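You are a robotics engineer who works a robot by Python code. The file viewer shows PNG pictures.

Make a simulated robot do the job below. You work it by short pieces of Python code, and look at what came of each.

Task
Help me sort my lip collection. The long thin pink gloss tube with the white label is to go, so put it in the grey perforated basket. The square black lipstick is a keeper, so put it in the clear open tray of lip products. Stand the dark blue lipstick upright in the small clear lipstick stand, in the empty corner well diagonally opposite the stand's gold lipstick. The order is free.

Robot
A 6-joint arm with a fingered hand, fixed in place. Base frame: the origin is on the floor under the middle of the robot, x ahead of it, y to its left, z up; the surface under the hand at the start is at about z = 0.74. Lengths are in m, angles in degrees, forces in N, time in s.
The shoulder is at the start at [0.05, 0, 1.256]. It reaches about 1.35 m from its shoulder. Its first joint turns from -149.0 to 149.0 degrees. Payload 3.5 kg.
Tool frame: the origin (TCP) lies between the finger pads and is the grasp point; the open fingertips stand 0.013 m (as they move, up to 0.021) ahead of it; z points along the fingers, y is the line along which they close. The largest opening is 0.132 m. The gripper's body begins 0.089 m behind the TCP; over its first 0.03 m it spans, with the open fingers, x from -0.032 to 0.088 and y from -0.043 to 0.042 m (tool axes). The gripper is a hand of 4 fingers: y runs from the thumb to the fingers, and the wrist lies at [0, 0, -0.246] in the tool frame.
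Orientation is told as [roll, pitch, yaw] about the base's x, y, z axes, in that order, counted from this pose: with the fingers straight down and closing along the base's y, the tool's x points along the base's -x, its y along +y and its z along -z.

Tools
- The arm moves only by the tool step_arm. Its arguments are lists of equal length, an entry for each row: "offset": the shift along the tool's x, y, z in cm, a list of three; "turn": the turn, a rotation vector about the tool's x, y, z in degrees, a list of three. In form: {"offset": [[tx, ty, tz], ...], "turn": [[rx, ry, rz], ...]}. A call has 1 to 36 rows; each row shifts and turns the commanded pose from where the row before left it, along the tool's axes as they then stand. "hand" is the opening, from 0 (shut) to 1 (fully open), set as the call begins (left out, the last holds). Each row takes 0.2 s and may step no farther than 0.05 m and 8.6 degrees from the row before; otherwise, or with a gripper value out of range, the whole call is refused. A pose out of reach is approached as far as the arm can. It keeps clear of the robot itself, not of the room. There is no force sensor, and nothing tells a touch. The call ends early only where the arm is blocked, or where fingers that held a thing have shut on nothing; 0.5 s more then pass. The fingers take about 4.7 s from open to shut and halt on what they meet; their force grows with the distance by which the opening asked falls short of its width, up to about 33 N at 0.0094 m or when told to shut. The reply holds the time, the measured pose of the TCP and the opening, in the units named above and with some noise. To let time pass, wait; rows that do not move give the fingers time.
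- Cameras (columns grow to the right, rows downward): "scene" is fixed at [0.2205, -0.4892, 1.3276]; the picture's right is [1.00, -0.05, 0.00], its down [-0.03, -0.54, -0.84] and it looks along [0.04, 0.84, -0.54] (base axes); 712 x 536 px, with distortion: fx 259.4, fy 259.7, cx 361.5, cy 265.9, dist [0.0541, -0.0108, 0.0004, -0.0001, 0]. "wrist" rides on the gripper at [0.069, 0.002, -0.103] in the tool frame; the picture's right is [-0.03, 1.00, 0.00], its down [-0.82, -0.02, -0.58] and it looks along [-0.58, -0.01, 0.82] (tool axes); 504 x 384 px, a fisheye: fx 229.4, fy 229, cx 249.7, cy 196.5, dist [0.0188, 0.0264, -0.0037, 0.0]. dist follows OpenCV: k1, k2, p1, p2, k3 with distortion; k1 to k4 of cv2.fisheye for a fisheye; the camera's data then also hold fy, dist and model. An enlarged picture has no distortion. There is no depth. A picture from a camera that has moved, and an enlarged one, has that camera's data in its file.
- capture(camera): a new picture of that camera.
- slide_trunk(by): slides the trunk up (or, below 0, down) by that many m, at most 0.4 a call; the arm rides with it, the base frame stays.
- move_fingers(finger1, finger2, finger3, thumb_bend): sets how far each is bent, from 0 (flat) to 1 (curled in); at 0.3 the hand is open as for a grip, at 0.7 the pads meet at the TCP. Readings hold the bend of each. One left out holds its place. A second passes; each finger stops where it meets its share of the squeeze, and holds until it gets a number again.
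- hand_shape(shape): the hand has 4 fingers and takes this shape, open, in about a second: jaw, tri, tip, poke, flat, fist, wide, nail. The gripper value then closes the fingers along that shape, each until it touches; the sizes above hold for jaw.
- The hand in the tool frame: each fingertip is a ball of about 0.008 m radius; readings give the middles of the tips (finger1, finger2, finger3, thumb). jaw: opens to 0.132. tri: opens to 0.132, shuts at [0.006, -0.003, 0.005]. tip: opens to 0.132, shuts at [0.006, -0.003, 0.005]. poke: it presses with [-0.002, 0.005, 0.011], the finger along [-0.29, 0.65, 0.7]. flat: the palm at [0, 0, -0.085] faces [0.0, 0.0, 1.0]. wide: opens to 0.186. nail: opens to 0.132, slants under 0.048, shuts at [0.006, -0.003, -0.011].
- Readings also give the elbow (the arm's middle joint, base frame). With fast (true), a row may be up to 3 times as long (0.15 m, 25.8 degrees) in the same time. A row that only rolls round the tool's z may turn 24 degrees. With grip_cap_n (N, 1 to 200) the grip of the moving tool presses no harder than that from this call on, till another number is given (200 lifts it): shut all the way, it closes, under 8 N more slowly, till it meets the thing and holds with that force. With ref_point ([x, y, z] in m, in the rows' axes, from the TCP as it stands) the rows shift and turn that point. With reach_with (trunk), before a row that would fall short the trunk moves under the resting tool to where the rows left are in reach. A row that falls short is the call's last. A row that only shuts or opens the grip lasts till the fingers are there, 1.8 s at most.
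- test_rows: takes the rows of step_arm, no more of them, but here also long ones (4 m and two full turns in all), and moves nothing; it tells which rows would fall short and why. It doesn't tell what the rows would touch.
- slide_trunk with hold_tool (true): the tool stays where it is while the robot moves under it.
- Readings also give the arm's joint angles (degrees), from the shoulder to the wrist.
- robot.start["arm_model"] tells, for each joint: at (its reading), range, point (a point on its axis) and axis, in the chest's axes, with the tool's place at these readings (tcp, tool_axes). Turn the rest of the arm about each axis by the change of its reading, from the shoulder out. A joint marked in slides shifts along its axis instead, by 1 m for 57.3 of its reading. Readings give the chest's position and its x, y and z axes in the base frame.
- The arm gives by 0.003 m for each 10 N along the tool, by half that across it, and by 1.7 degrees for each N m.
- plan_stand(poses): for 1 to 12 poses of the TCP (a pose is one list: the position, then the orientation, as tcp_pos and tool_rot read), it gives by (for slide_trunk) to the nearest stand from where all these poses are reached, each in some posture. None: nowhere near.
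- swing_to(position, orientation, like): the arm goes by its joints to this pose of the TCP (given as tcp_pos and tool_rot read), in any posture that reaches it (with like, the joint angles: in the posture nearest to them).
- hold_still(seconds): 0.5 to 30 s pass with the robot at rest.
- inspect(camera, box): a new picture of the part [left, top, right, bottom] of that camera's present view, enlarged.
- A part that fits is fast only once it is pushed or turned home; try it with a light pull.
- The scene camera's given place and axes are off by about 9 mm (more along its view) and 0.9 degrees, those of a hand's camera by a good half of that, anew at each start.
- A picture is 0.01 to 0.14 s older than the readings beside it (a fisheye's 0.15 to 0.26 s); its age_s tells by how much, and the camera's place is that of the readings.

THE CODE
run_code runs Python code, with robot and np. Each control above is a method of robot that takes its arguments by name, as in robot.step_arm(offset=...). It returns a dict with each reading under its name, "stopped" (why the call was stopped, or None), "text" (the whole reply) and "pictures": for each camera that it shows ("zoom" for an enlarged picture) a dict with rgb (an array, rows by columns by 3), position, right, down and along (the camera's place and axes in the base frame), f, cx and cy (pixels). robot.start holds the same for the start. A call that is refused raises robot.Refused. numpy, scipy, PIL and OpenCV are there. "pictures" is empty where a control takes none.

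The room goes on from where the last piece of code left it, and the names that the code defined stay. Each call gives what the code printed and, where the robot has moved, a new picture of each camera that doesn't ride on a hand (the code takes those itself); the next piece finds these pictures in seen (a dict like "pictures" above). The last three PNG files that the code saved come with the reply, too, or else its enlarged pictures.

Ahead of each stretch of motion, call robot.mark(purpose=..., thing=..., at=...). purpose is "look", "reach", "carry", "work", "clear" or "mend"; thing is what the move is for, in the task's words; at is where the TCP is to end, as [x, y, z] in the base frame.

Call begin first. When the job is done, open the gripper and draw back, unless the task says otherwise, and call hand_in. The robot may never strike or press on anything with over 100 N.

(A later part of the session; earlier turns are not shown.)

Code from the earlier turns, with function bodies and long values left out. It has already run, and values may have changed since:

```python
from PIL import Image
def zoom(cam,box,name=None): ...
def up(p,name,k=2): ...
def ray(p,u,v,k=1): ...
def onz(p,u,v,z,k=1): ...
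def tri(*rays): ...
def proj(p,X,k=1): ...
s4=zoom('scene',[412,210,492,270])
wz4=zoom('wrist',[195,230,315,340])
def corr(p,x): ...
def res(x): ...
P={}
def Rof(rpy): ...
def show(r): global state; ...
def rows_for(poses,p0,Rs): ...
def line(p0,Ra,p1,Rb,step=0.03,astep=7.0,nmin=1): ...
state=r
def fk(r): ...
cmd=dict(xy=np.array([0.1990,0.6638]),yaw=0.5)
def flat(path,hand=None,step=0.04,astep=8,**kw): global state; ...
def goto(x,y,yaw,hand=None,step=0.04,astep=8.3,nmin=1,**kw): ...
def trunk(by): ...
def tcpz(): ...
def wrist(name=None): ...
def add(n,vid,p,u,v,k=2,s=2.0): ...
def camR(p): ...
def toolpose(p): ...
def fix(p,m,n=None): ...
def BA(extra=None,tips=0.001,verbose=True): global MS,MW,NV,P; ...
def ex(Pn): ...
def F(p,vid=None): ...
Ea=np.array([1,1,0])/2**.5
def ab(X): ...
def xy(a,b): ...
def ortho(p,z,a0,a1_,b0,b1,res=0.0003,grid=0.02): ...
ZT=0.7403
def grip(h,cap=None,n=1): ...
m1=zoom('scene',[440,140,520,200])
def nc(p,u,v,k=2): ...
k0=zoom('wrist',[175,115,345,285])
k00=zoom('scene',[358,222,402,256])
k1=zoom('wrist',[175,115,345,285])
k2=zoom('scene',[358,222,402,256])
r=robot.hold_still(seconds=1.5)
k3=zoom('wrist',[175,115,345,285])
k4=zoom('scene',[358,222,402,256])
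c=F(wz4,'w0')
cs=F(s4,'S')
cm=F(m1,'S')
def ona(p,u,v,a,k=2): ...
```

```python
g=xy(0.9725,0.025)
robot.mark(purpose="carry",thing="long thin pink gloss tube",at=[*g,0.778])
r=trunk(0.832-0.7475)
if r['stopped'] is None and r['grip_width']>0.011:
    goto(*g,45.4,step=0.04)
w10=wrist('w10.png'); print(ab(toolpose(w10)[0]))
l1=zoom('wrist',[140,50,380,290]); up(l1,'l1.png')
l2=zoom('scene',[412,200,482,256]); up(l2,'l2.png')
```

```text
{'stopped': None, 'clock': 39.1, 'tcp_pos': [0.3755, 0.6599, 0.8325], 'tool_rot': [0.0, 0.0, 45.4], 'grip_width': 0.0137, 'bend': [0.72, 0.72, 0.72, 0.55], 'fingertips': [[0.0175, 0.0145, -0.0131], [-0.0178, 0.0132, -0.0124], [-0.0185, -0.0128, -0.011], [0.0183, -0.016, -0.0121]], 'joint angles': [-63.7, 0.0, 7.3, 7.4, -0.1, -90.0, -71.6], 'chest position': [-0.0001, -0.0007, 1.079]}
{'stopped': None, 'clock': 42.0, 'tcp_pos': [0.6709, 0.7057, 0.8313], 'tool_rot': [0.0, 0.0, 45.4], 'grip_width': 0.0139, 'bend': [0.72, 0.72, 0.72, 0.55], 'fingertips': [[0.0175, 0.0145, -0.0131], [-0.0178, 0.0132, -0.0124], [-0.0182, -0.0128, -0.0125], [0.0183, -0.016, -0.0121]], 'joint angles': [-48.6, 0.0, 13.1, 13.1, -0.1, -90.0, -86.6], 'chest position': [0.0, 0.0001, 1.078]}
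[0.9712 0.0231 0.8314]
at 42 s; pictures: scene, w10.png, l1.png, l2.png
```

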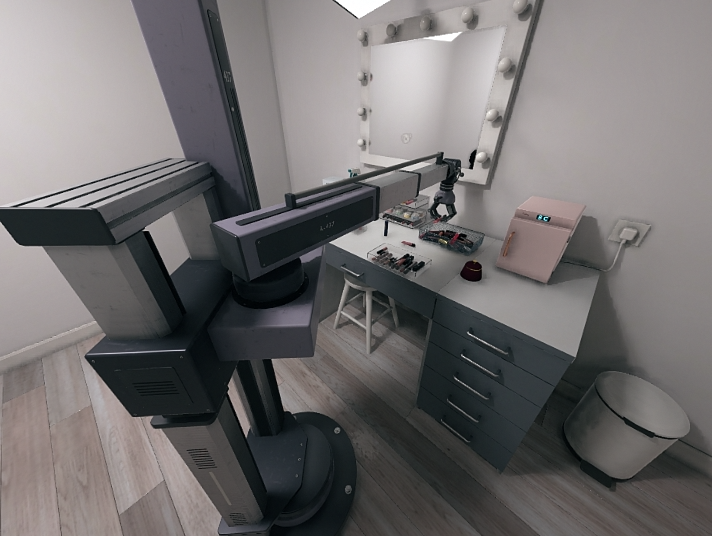

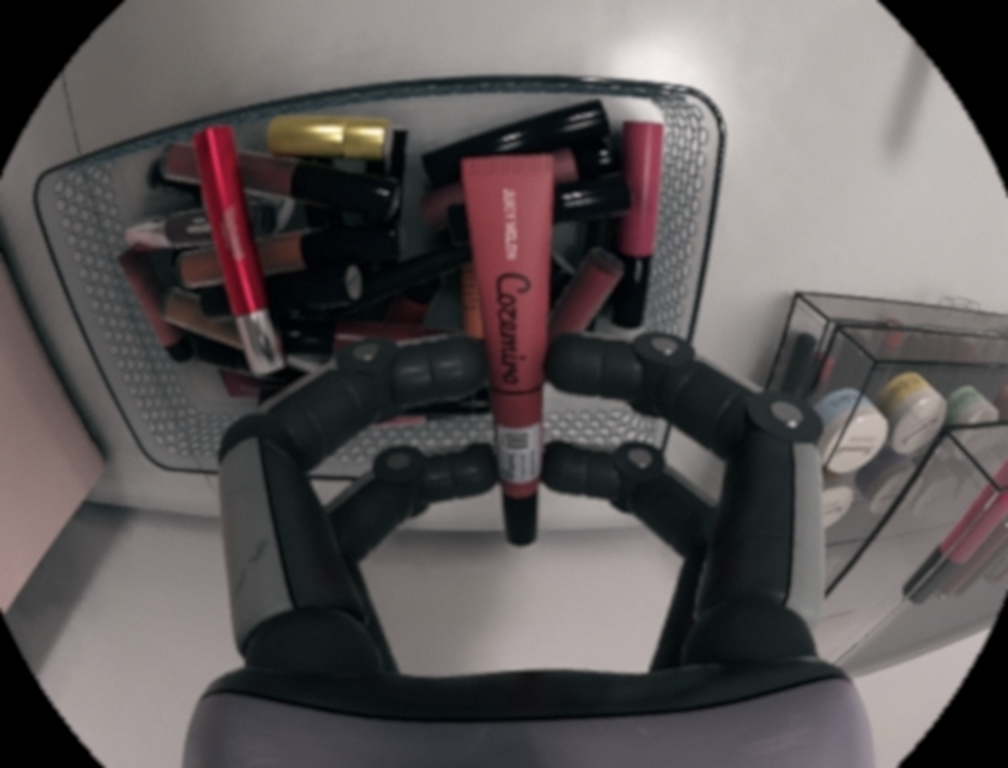

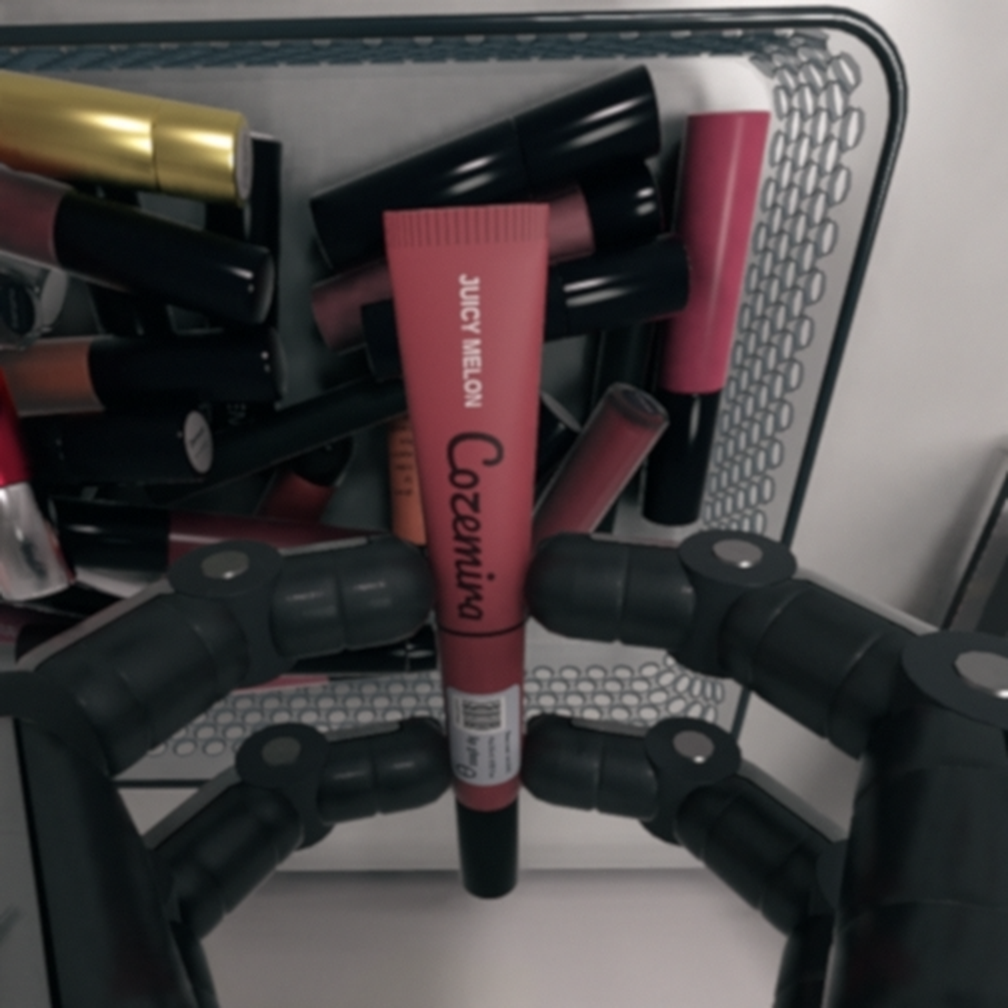

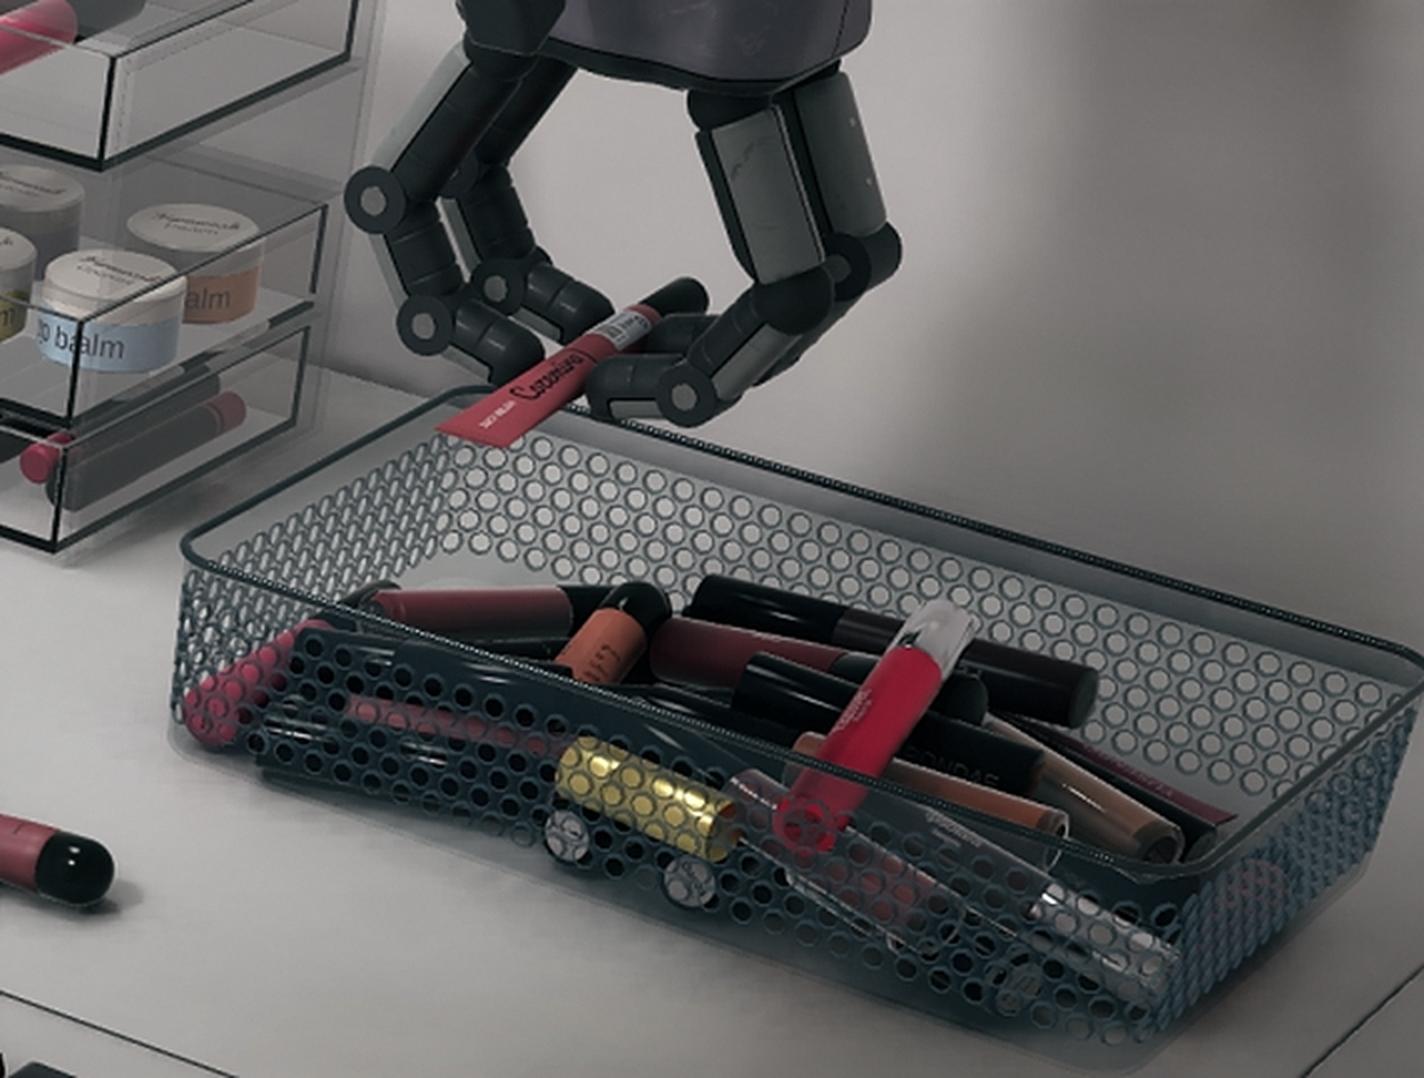

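```python
c=F(l1); cs=F(l2,'S'); c0=F(wz4,'w0')
for n,a,b in [('pin1',(737,551),(424,325)),('pin4',(225,564),(684,397)),('pin1m',(985,672),(373,200)),('tail l',(548,203),(436,429)),('tail r',(384,212),(503,447)),('cap end',(490,880),(692,296)),('gold left',(243,158),(566,765)),('pink gloss end',(640,405),(372,605)),('black2 left end',(686,272),(305,645)),('black1 left end',(652,108),(255,725))]:
    X,e=tri(ray(c,*a,2),ray(cs,*b,2)); print(n,ab(X),e)
for n,a,b in [('black2 right end',(370,343),(495,440)),('pink gloss end',(640,405),(628,372)),('black1 left end',(652,108),(540,268))]:
    X,e=tri(ray(c,*a,2),ray(c0,*b,2)); print(n,ab(X),e)
for uv in [(500,28),(890,150),(790,500),(200,783)]: print('rim',ab(onz(c,*uv,0.7955,2)))
```

```text
pin1 [0.9453 0.0584 0.8475] [0.0008, 0.0008]
pin4 [ 0.9457 -0.0139  0.8477] [0.0001, 0.0001]
pin1m [0.9444 0.0768 0.8764] [0.0006, 0.0006]
tail l [0.9025 0.03   0.8401] [0.001, 0.001]
tail r [0.9027 0.0112 0.8405] [0.0004, 0.0004]
cap end [1.0284 0.0249 0.8404] [0.0004, 0.0004]
gold left [ 0.9001 -0.0215  0.7662] [0.0004, 0.0004]
pink gloss end [0.9509 0.0623 0.7665] [0.0002, 0.0002]
black2 left end [0.9239 0.0679 0.7629] [0.0016, 0.0016]
black1 left end [0.8939 0.061  0.7519] [0.0004, 0.0004]
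black2 right end [ 0.9337 -0.0002  0.7705] [0.0015, 0.0015]
pink gloss end [0.9459 0.0588 0.7681] [0.005, 0.005]
black1 left end [0.8941 0.061  0.7504] [0.0, 0.0]
rim [0.8831 0.0271 0.7955]
rim [0.9    0.0909 0.7955]
rim [0.9621 0.0892 0.7955]
rim [ 1.0441 -0.053   0.7955]
at 42 s; pictures: none, as the robot has not moved
```

```python
trunk(-0.0545)
robot.mark(purpose="clear",thing="long thin pink gloss tube",at=[*g,0.85])
r=grip(0.19,n=3)
m1=zoom('wrist',[140,50,380,290]); up(m1,'m1.png')
m2=zoom('scene',[412,200,482,256]); up(m2,'m2.png')
```

```text
{'stopped': None, 'clock': 43.0, 'tcp_pos': [0.6694, 0.7038, 0.7754], 'tool_rot': [0.0, 0.0, 45.4], 'grip_width': 0.0139, 'bend': [0.72, 0.72, 0.72, 0.55], 'fingertips': [[0.0175, 0.0145, -0.0131], [-0.0178, 0.0132, -0.0124], [-0.0182, -0.0128, -0.0125], [0.0183, -0.016, -0.0121]], 'joint angles': [-48.6, 0.0, 13.1, 13.1, -0.1, -90.0, -86.6], 'chest position': [-0.0012, 0.0001, 1.0226]}
{'stopped': None, 'clock': 44.6, 'tcp_pos': [0.6704, 0.7043, 0.7776], 'tool_rot': [0.0, 0.0, 45.4], 'grip_width': 0.0241, 'bend': [0.68, 0.68, 0.68, 0.52], 'fingertips': [[0.0188, 0.0203, -0.011], [-0.018, 0.0194, -0.0101], [-0.0183, -0.0192, -0.0113], [0.0177, -0.0205, -0.0113]], 'joint angles': [-48.6, 0.0, 13.1, 13.1, -0.1, -90.0, -86.6], 'chest position': [-0.0001, 0.0009, 1.0242]}
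at 45 s; pictures: scene, m1.png, m2.png
```

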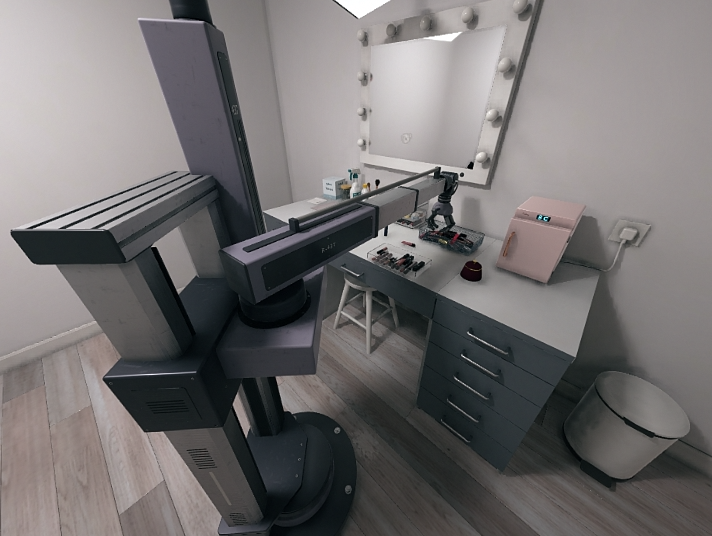

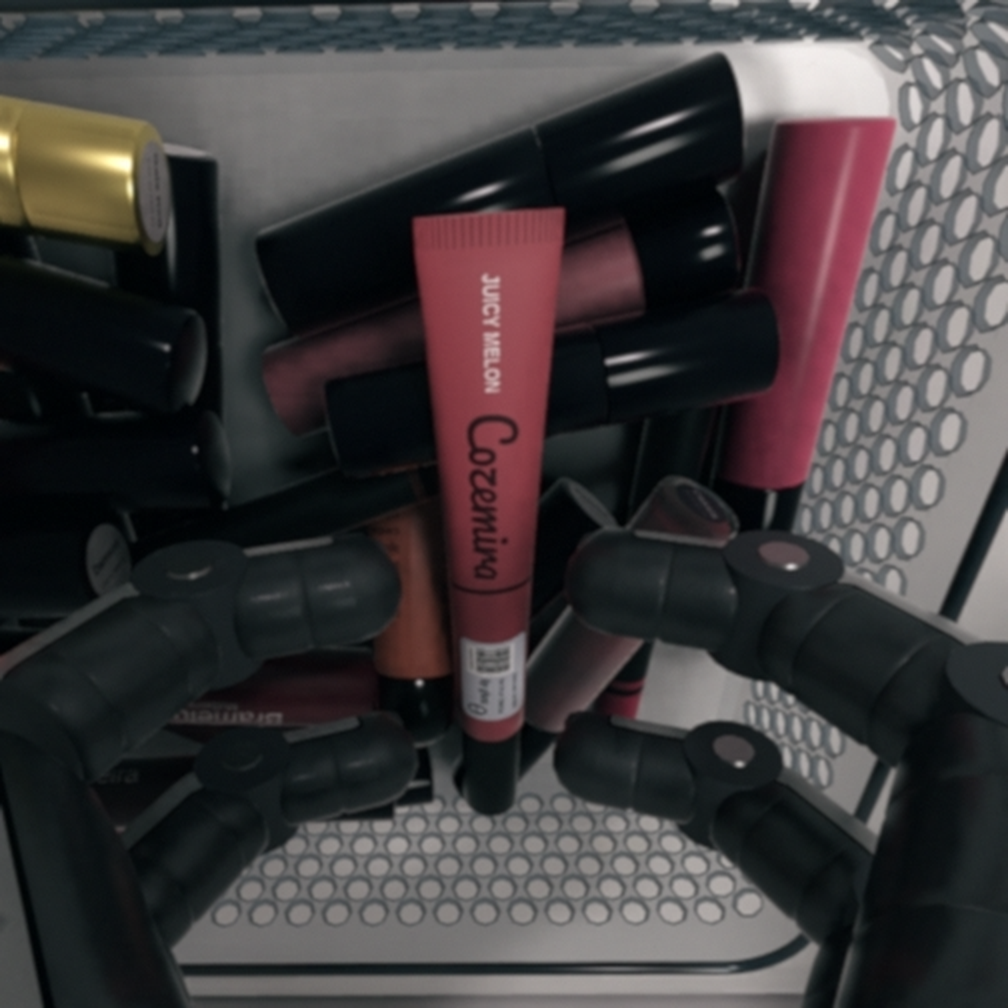

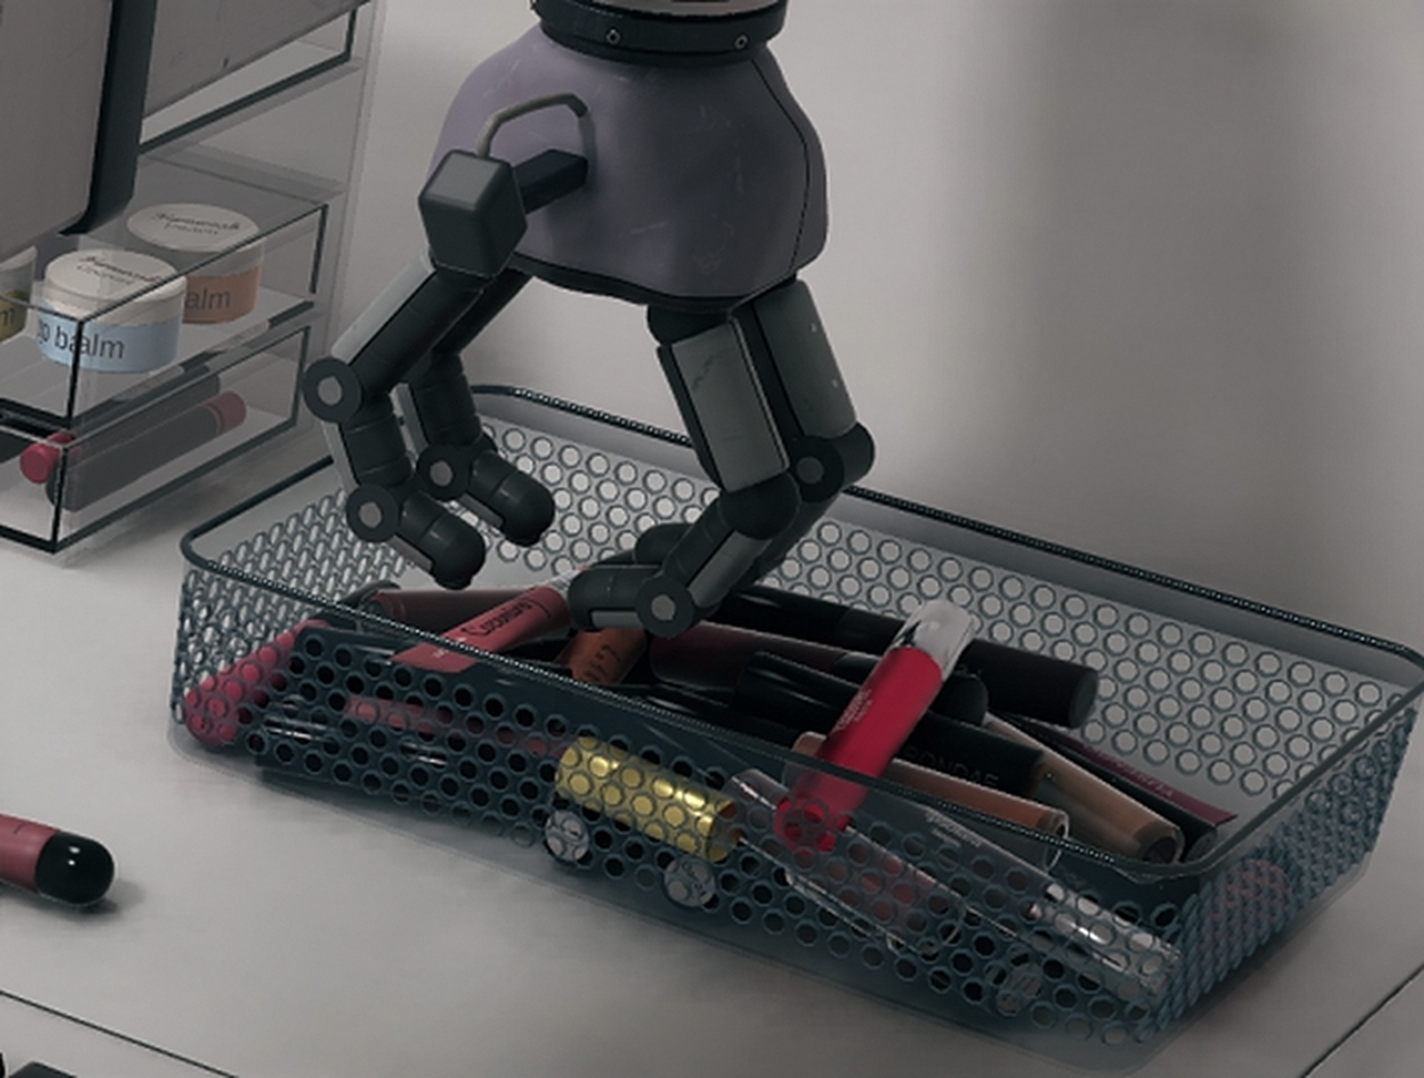

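```python
r=trunk(0.845-0.7770)
if r['stopped'] is None and r['tcp_pos'][2]>0.84:
    YAW=55.
    ux=np.array([np.cos(np.radians(YAW)),np.sin(np.radians(YAW))])
    lip=P['blue top'][:2].copy()
    g=lip-0.018*ux+np.array([0.0005,0.0005])
    robot.mark(purpose="reach",thing="dark blue lipstick",at=[*g,0.807])
    goto(*g,YAW)
    r=robot.move_fingers(finger1=0.56,finger2=0.6,finger3=0.6,thumb_bend=0.56); show(r); print(r['text'])
    w11=wrist('w11.png'); print(toolpose(w11)[0],g)
    n1=zoom('wrist',[175,125,345,295]); up(n1,'n1.png')
    n2=zoom('scene',[364,204,410,240]); up(n2,'n2.png')
```

```text
{'stopped': None, 'clock': 46.0, 'tcp_pos': [0.6705, 0.704, 0.8445], 'tool_rot': [0.0, 0.0, 45.4], 'grip_width': 0.0245, 'bend': [0.68, 0.68, 0.68, 0.52], 'fingertips': [[0.0188, 0.0203, -0.011], [-0.018, 0.0194, -0.0101], [-0.0183, -0.0192, -0.0113], [0.0176, -0.0215, -0.0103]], 'joint angles': [-48.6, 0.0, 13.1, 13.1, -0.1, -90.0, -86.6], 'chest position': [-0.0002, 0.0003, 1.0908]}
{'stopped': None, 'clock': 48.7, 'tcp_pos': [0.4017, 0.7208, 0.8449], 'tool_rot': [-0.1, 0.0, 54.8], 'grip_width': 0.0245, 'bend': [0.68, 0.68, 0.68, 0.52], 'fingertips': [[0.0188, 0.0203, -0.011], [-0.018, 0.0194, -0.0101], [-0.0183, -0.0192, -0.0113], [0.0176, -0.0215, -0.0103]], 'joint angles': [-64.0, 0.0, 9.2, 9.2, -0.1, -90.0, -80.7], 'chest position': [-0.0012, 0.0005, 1.0908]}
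{'stopped': None, 'clock': 50.0, 'tcp_pos': [0.4019, 0.7208, 0.845], 'tool_rot': [0.0, 0.0, 54.8], 'grip_width': 0.0207, 'bend': [0.69, 0.69, 0.69, 0.56], 'fingertips': [[0.0183, 0.0175, -0.0079], [-0.0185, 0.0187, -0.0074], [-0.0173, -0.018, -0.0087], [0.0183, -0.018, -0.0063]], 'joint angles': [-64.0, 0.0, 9.2, 9.2, 0.0, -90.0, -80.7], 'chest position': [-0.0012, 0.0004, 1.0908]}
clock: 50.0
tcp_pos: [0.4019, 0.7208, 0.845]
tool_rot: [0.0, 0.0, 54.8]
grip_width: 0.0207
shape: fingers
bend: [0.69, 0.69, 0.69, 0.56]
fingertips: [[0.0183, 0.0175, -0.0079], [-0.0185, 0.0187, -0.0074], [-0.0173, -0.018, -0.0087], [0.0183, -0.018, -0.0063]]
joint angles: [-64.0, 0.0, 9.2, 9.2, 0.0, -90.0, -80.7]
elbow: [0.3558, 0.6272, 1.0899]
trunk travel left (down, up): [-0.756, 0.214]
chest position: [-0.0012, 0.0004, 1.0908]
chest axes: [[1.0, 0.0, 0.0], [0.0, 1.0, 0.0], [0.0, 0.0, 1.0]]
[0.4015 0.7188 0.8441] [0.4007 0.7209]
at 50 s; pictures: scene, w11.png, n1.png, n2.png
```

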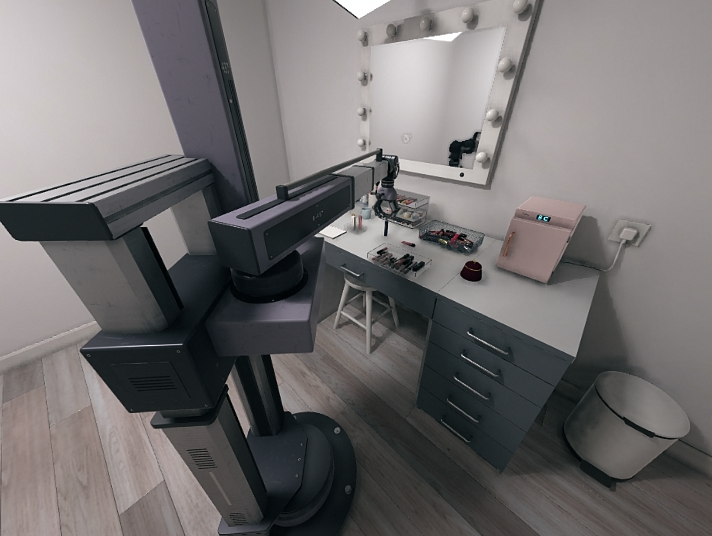

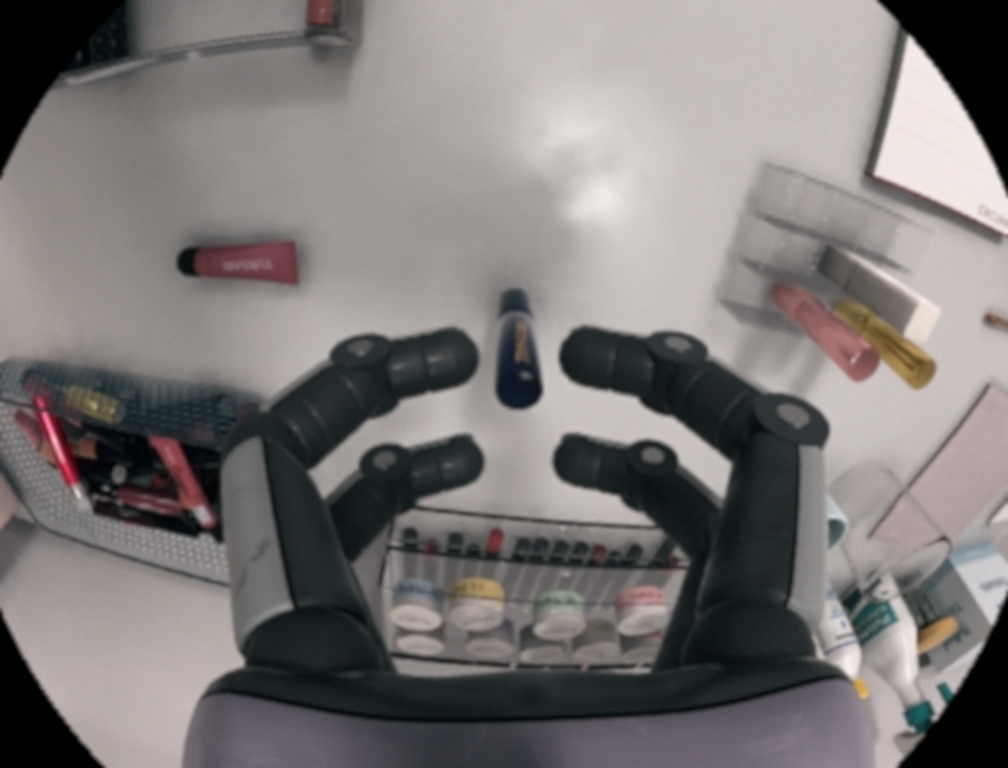

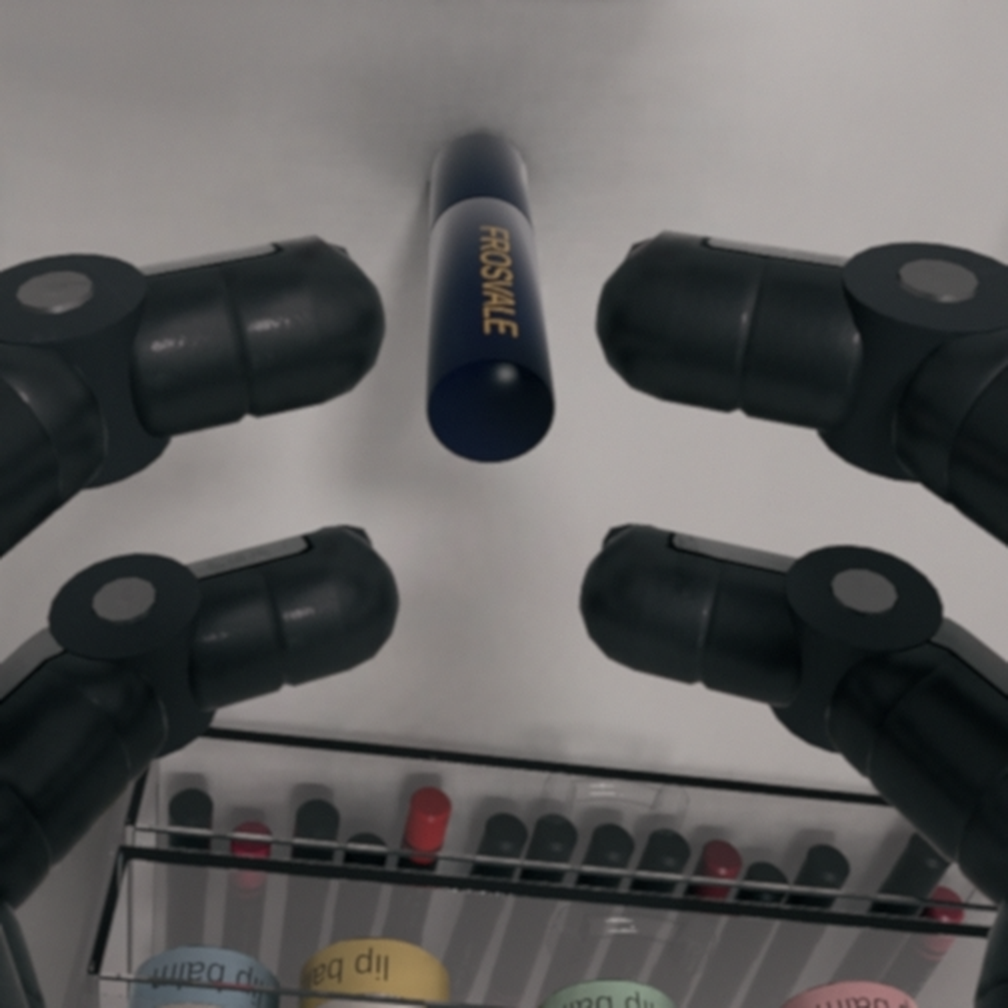

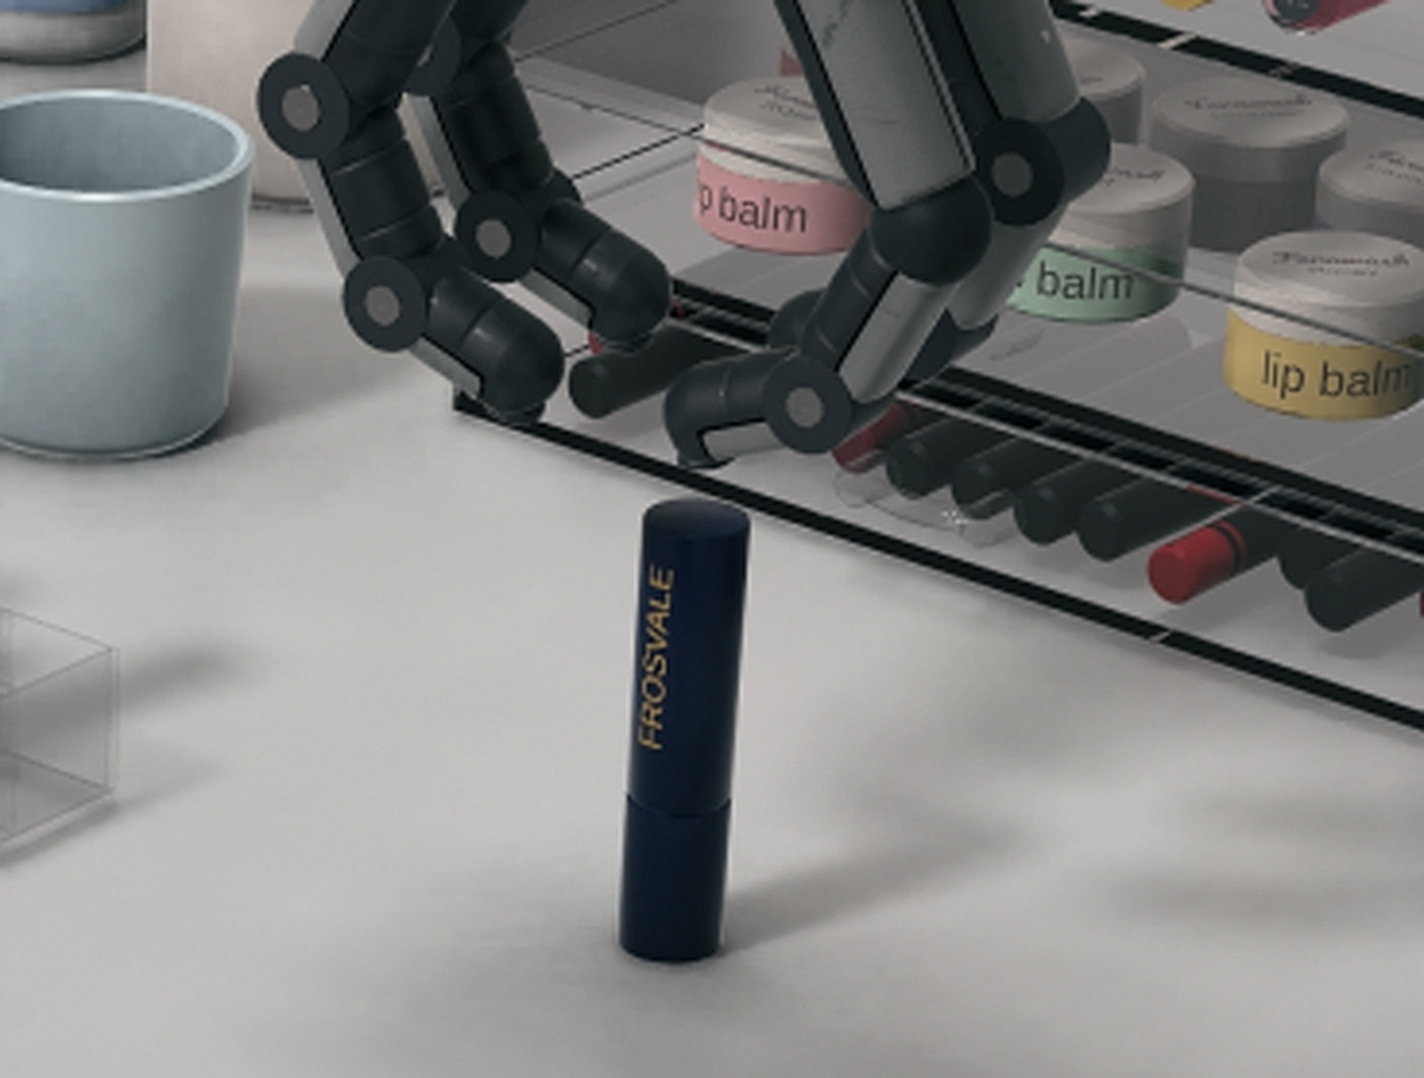

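```python
n3=zoom('wrist',[175,125,345,295]); up(n3,'n3.png')
n4=zoom('wrist',[345,65,485,205]); up(n4,'n4.png')
r=robot.capture(camera='wrist'); print(r['text'])
c=F(n1); cs=F(n2,'S')
Q={}
for n,a,b in [('pin1',(939,280),(381,305)),('pin2',(864,590),(491,238)),('pin4',(54,292),(804,407)),('top',(491,408),(696,519))]:
    Q[n],e=tri(ray(c,*a,2),ray(cs,*b,2)); print(n,Q[n],e)
T,R=toolpose(n1)
for n in Q: print(n,R.T@(Q[n]-T))
print(onz(c,427,408,0.8165,2)-onz(c,555,405,0.8165,2))
```

```text
taken
pin1 [0.3543 0.7199 0.861 ] [0.0004, 0.0004]
pin2 [0.3756 0.7501 0.8609] [0.0003, 0.0003]
pin4 [0.4174 0.6749 0.8603] [0.0001, 0.0001]
top [0.4099 0.7332 0.8176] [0.0004, 0.0004]
pin1 [ 0.0264  0.0392 -0.0167]
pin2 [-0.0105  0.0393 -0.0168]
pin4 [ 0.0268 -0.0383 -0.0161]
top [-0.0167  0.0015  0.0264]
[ 0.0145 -0.0101  0.    ]
at 50 s; pictures: n3.png, n4.png
```

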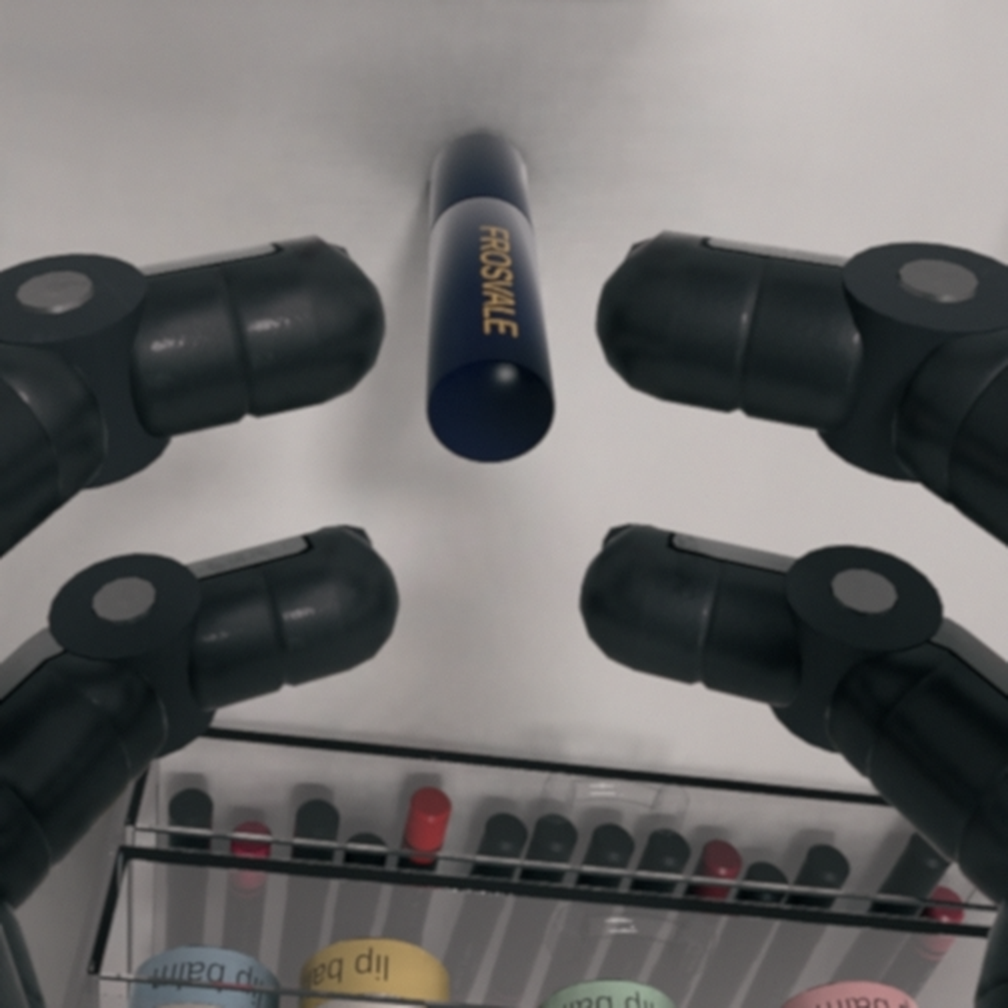

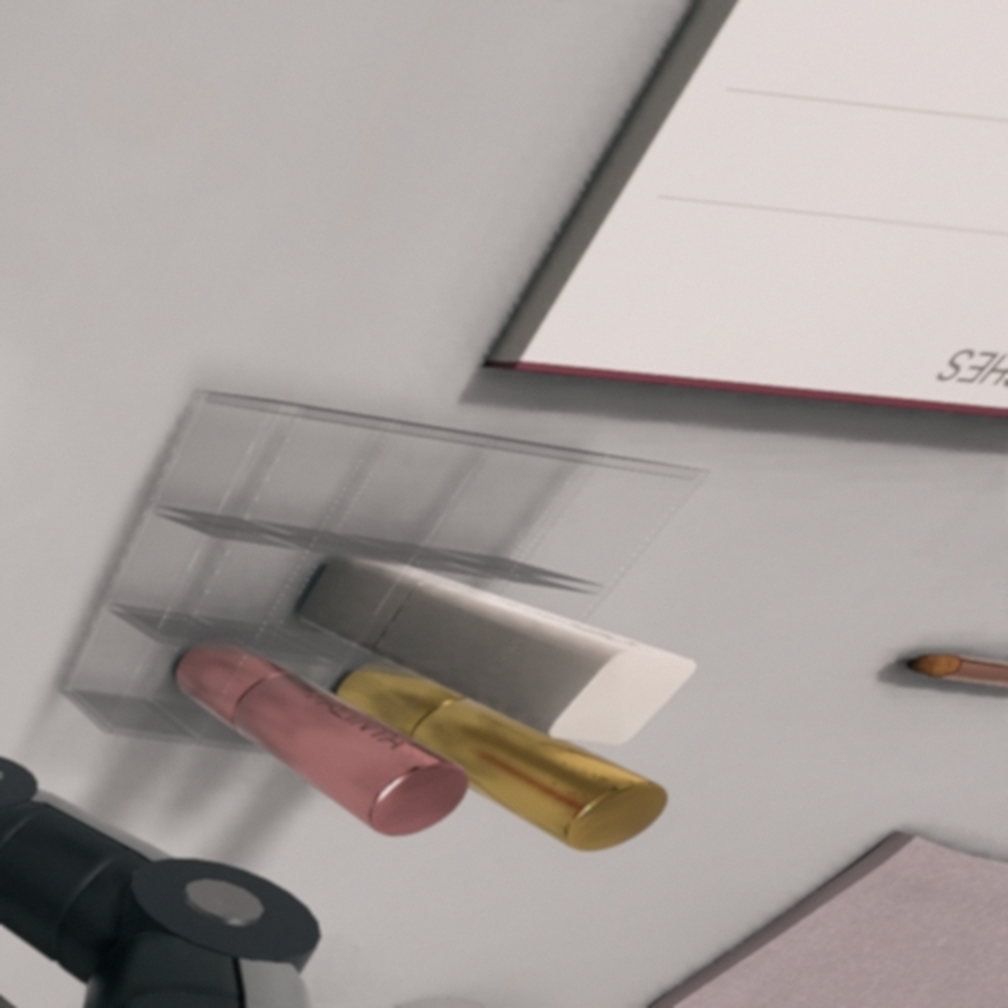

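```python
r=robot.hand_shape(shape="jaw"); show(r)
r=robot.move_fingers(finger1=0.5,finger2=0.6,finger3=0.6,thumb_bend=0.5); show(r)
uy=np.array([-ux[1],ux[0]])
g=cmd['xy']-0.0015*ux+0.001*uy
goto(*g,YAW)
ft=np.array(state['fingertips'])
if ft[1,1]>0.021 and ft[2,1]<-0.021:
    trunk(0.808-0.8443)
w12=wrist(); print(toolpose(w12)[0],g)
o1=zoom('wrist',[185,135,335,285]); up(o1,'o1.png')
o2=zoom('scene',[364,204,410,240]); up(o2,'o2.png')
```

```text
{'stopped': None, 'clock': 50.9, 'tcp_pos': [0.4019, 0.7208, 0.845], 'tool_rot': [0.0, 0.0, 54.8], 'grip_width': 0.124, 'bend': [0.31, 0.31, 0.31, 0.33], 'fingertips': [[0.0177, 0.0721, 0.0048], [-0.0187, 0.0729, 0.0061], [-0.0184, -0.0723, 0.0046], [0.0179, -0.0716, 0.0063]], 'joint angles': [-64.0, 0.0, 9.2, 9.2, 0.0, -90.0, -80.7], 'chest position': [-0.0012, 0.0004, 1.0908]}
{'stopped': None, 'clock': 52.2, 'tcp_pos': [0.4019, 0.7208, 0.845], 'tool_rot': [0.0, 0.0, 54.8], 'grip_width': 0.1142, 'bend': [0.36, 0.36, 0.36, 0.33], 'fingertips': [[0.0177, 0.063, 0.0072], [-0.018, 0.0621, 0.0086], [-0.0177, -0.0632, 0.0084], [0.0185, -0.0662, 0.0075]], 'joint angles': [-64.0, 0.0, 9.2, 9.2, 0.0, -90.0, -80.7], 'chest position': [-0.0012, 0.0004, 1.0908]}
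{'stopped': None, 'clock': 52.9, 'tcp_pos': [0.4006, 0.7186, 0.8449], 'tool_rot': [0.0, 0.0, 54.8], 'grip_width': 0.106, 'bend': [0.39, 0.41, 0.41, 0.35], 'fingertips': [[0.0179, 0.059, 0.0081], [-0.0176, 0.0553, 0.0094], [-0.018, -0.0549, 0.0102], [0.0176, -0.0613, 0.0081]], 'joint angles': [-64.1, 0.0, 9.2, 9.2, 0.0, -90.0, -80.7], 'chest position': [-0.0012, 0.0004, 1.0908]}
{'stopped': None, 'clock': 54.0, 'tcp_pos': [0.3993, 0.7201, 0.8093], 'tool_rot': [0.0, 0.0, 54.8], 'grip_width': 0.0986, 'bend': [0.42, 0.48, 0.48, 0.37], 'fingertips': [[0.0172, 0.0538, 0.0082], [-0.018, 0.0423, 0.0112], [-0.0179, -0.0421, 0.0112], [0.0184, -0.0592, 0.0079]], 'joint angles': [-64.1, 0.0, 9.2, 9.2, 0.0, -90.0, -80.6], 'chest position': [-0.0006, 0.0, 1.0551]}
[0.3994 0.719  0.8089] [0.399  0.7202]
at 54 s; pictures: scene, o1.png, o2.png
```

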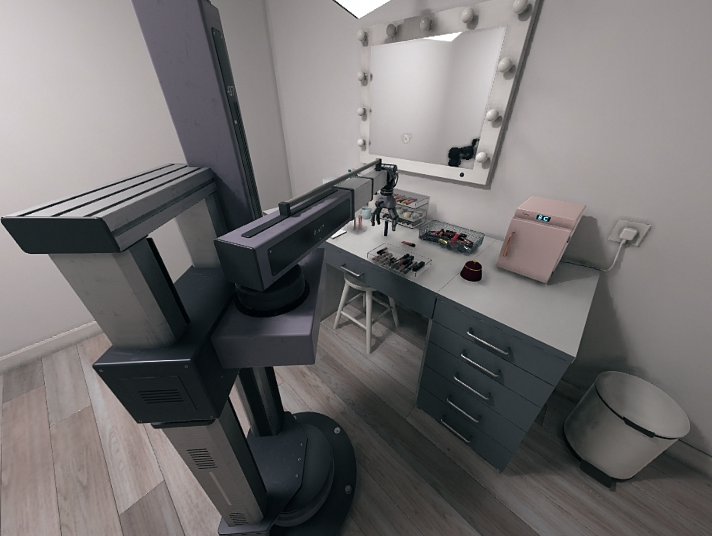

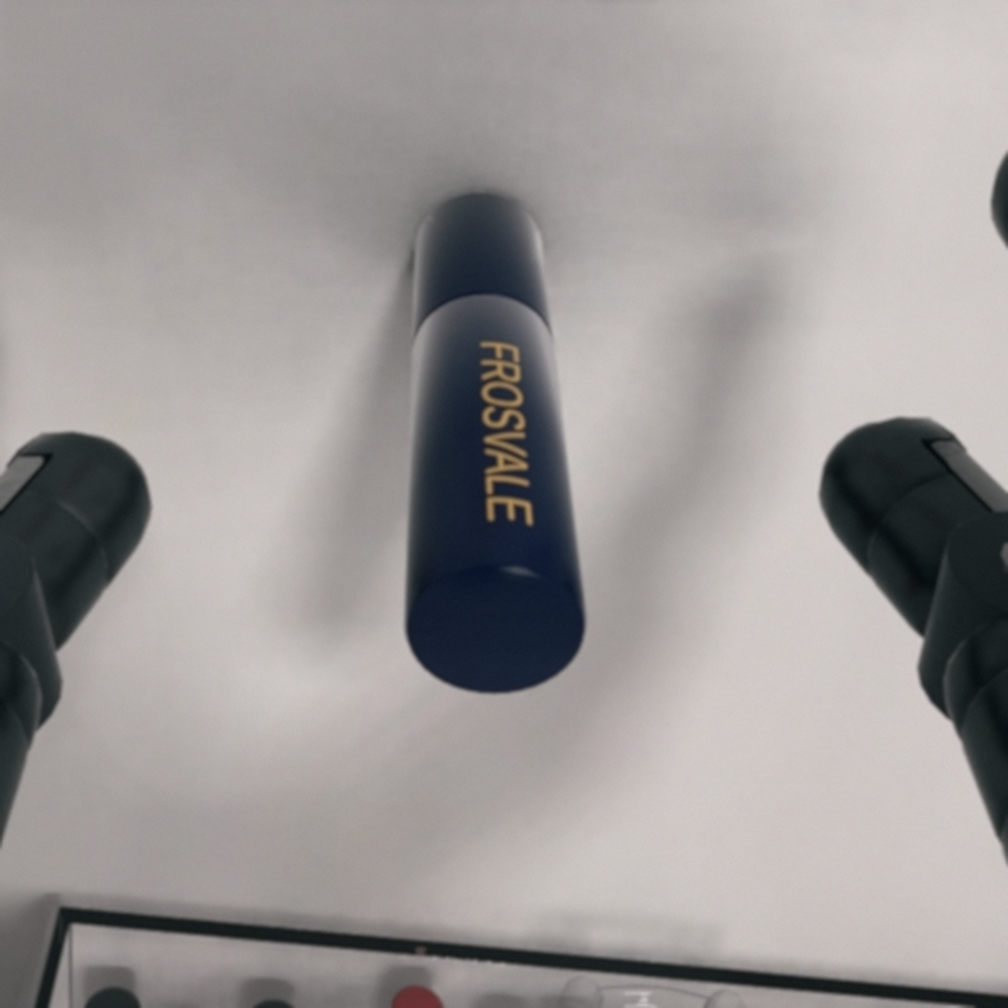

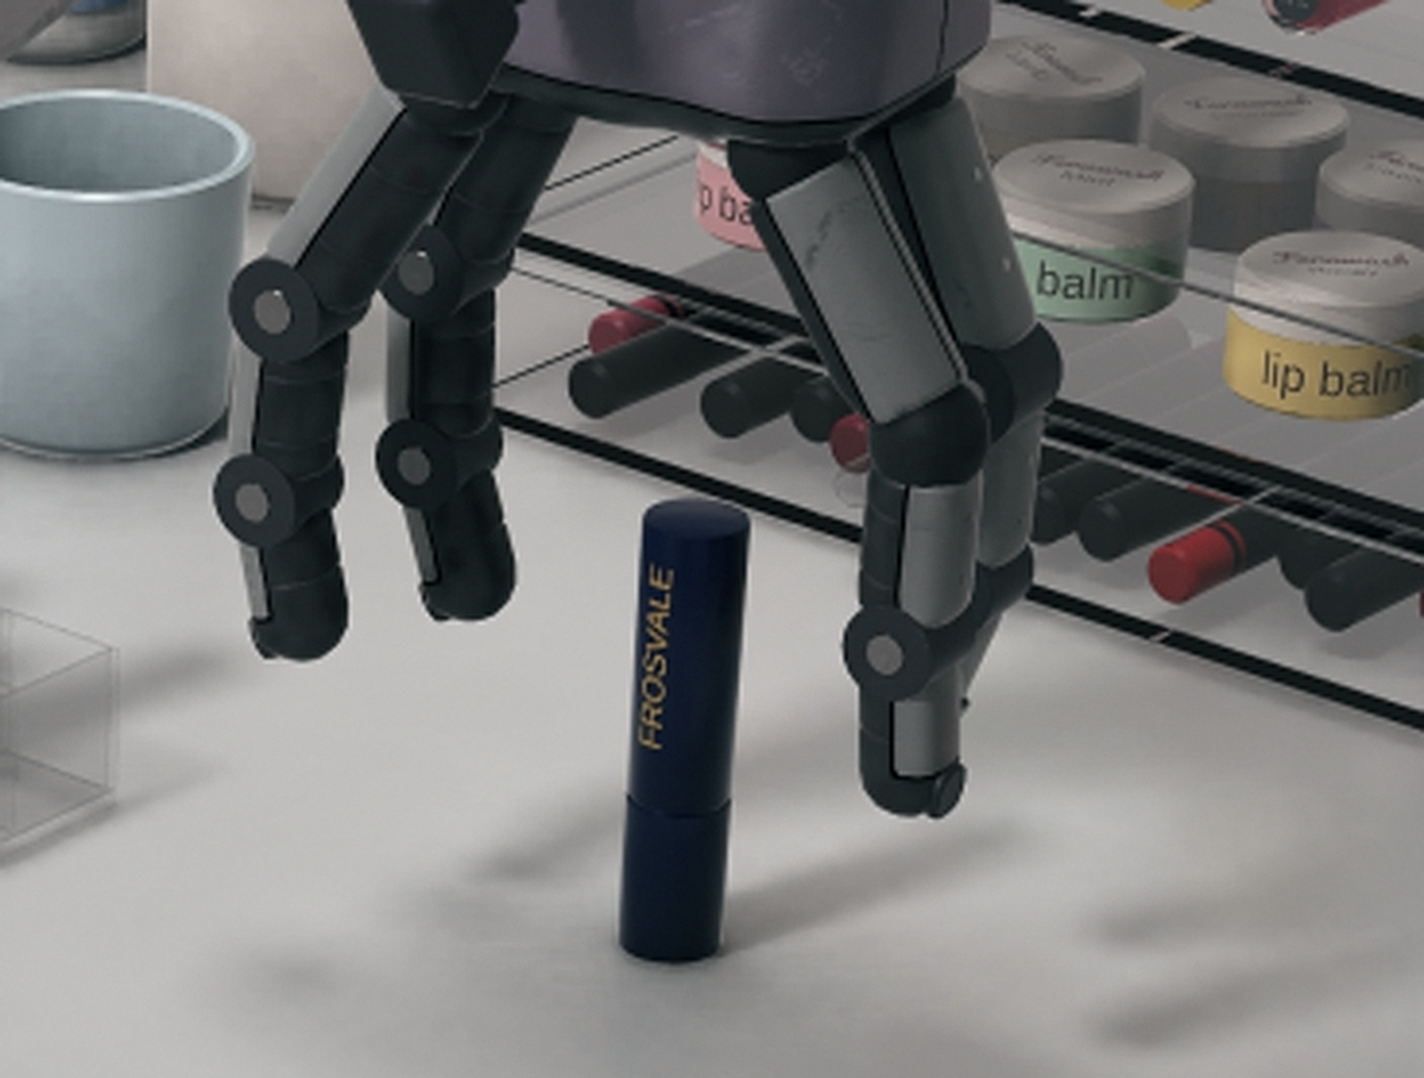

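```python
c=F(o1); cs=F(o2,'S')
X,e=tri(ray(c,496,626,2),ray(cs,696,519,2)); T,R=toolpose(o1); print(X,e,R.T@(X-T))
print('top by height',R.T@(onz(c,496,626,0.8170,2)-T))
print('top edges',[R.T@(onz(c,*uv,0.8168,2)-T) for uv in[(406,627),(585,622),(497,692),(494,566)]])
print('bottom',[R.T@(onz(c,*uv,ZT+0.0005,2)-T) for uv in[(477,193),(415,250),(544,246)]])
print('tips',[R.T@(onz(c,*uv,T[2]-0.011,2)-T) for uv in[(886,481),(86,494)]])
# scene-only check: pin of finger 2 and lipstick top
print('scene',R.T@(onz(cs,696,519,0.8173,2)-T))
```

```text
[0.4107 0.7367 0.8163] [0.0002, 0.0002] [-0.021   0.001  -0.0074]
top by height [-0.0201  0.0011 -0.0081]
top edges [array([-0.0202, -0.0079, -0.0079]), array([-0.0199,  0.01  , -0.0079]), array([-0.0297,  0.0012, -0.008 ]), array([-0.0123,  0.0009, -0.0079])]
bottom [array([-0.0106,  0.0009,  0.0681]), array([-0.0195, -0.008 ,  0.0681]), array([-0.0193,  0.0105,  0.0681])]
tips [array([-0.0177,  0.0443,  0.0109]), array([-0.0176, -0.0436,  0.011 ])]
scene [-0.019  -0.0001 -0.0084]
at 54 s; pictures: none, as the robot has not moved
```

```python
r=robot.hold_still(seconds=2.0); show(r)
w13=wrist(); print(toolpose(w13)[0],g)
p1=zoom('wrist',[185,135,335,285]); up(p1,'p1.png')
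p2=zoom('scene',[364,204,410,240]); up(p2,'p2.png')
```

```text
{'stopped': None, 'clock': 56.0, 'tcp_pos': [0.3994, 0.7201, 0.8093], 'tool_rot': [0.0, 0.0, 54.8], 'grip_width': 0.0858, 'bend': [0.44, 0.51, 0.51, 0.51], 'fingertips': [[0.0178, 0.0512, 0.0079], [-0.0184, 0.0375, 0.0115], [-0.0181, -0.0376, 0.0108], [0.0183, -0.0501, 0.0075]], 'joint angles': [-64.1, 0.0, 9.2, 9.2, 0.0, -90.0, -80.6], 'chest position': [-0.0006, 0.0, 1.0551]}
[0.3994 0.719  0.8089] [0.399  0.7202]
at 56 s; pictures: scene, p1.png, p2.png
```

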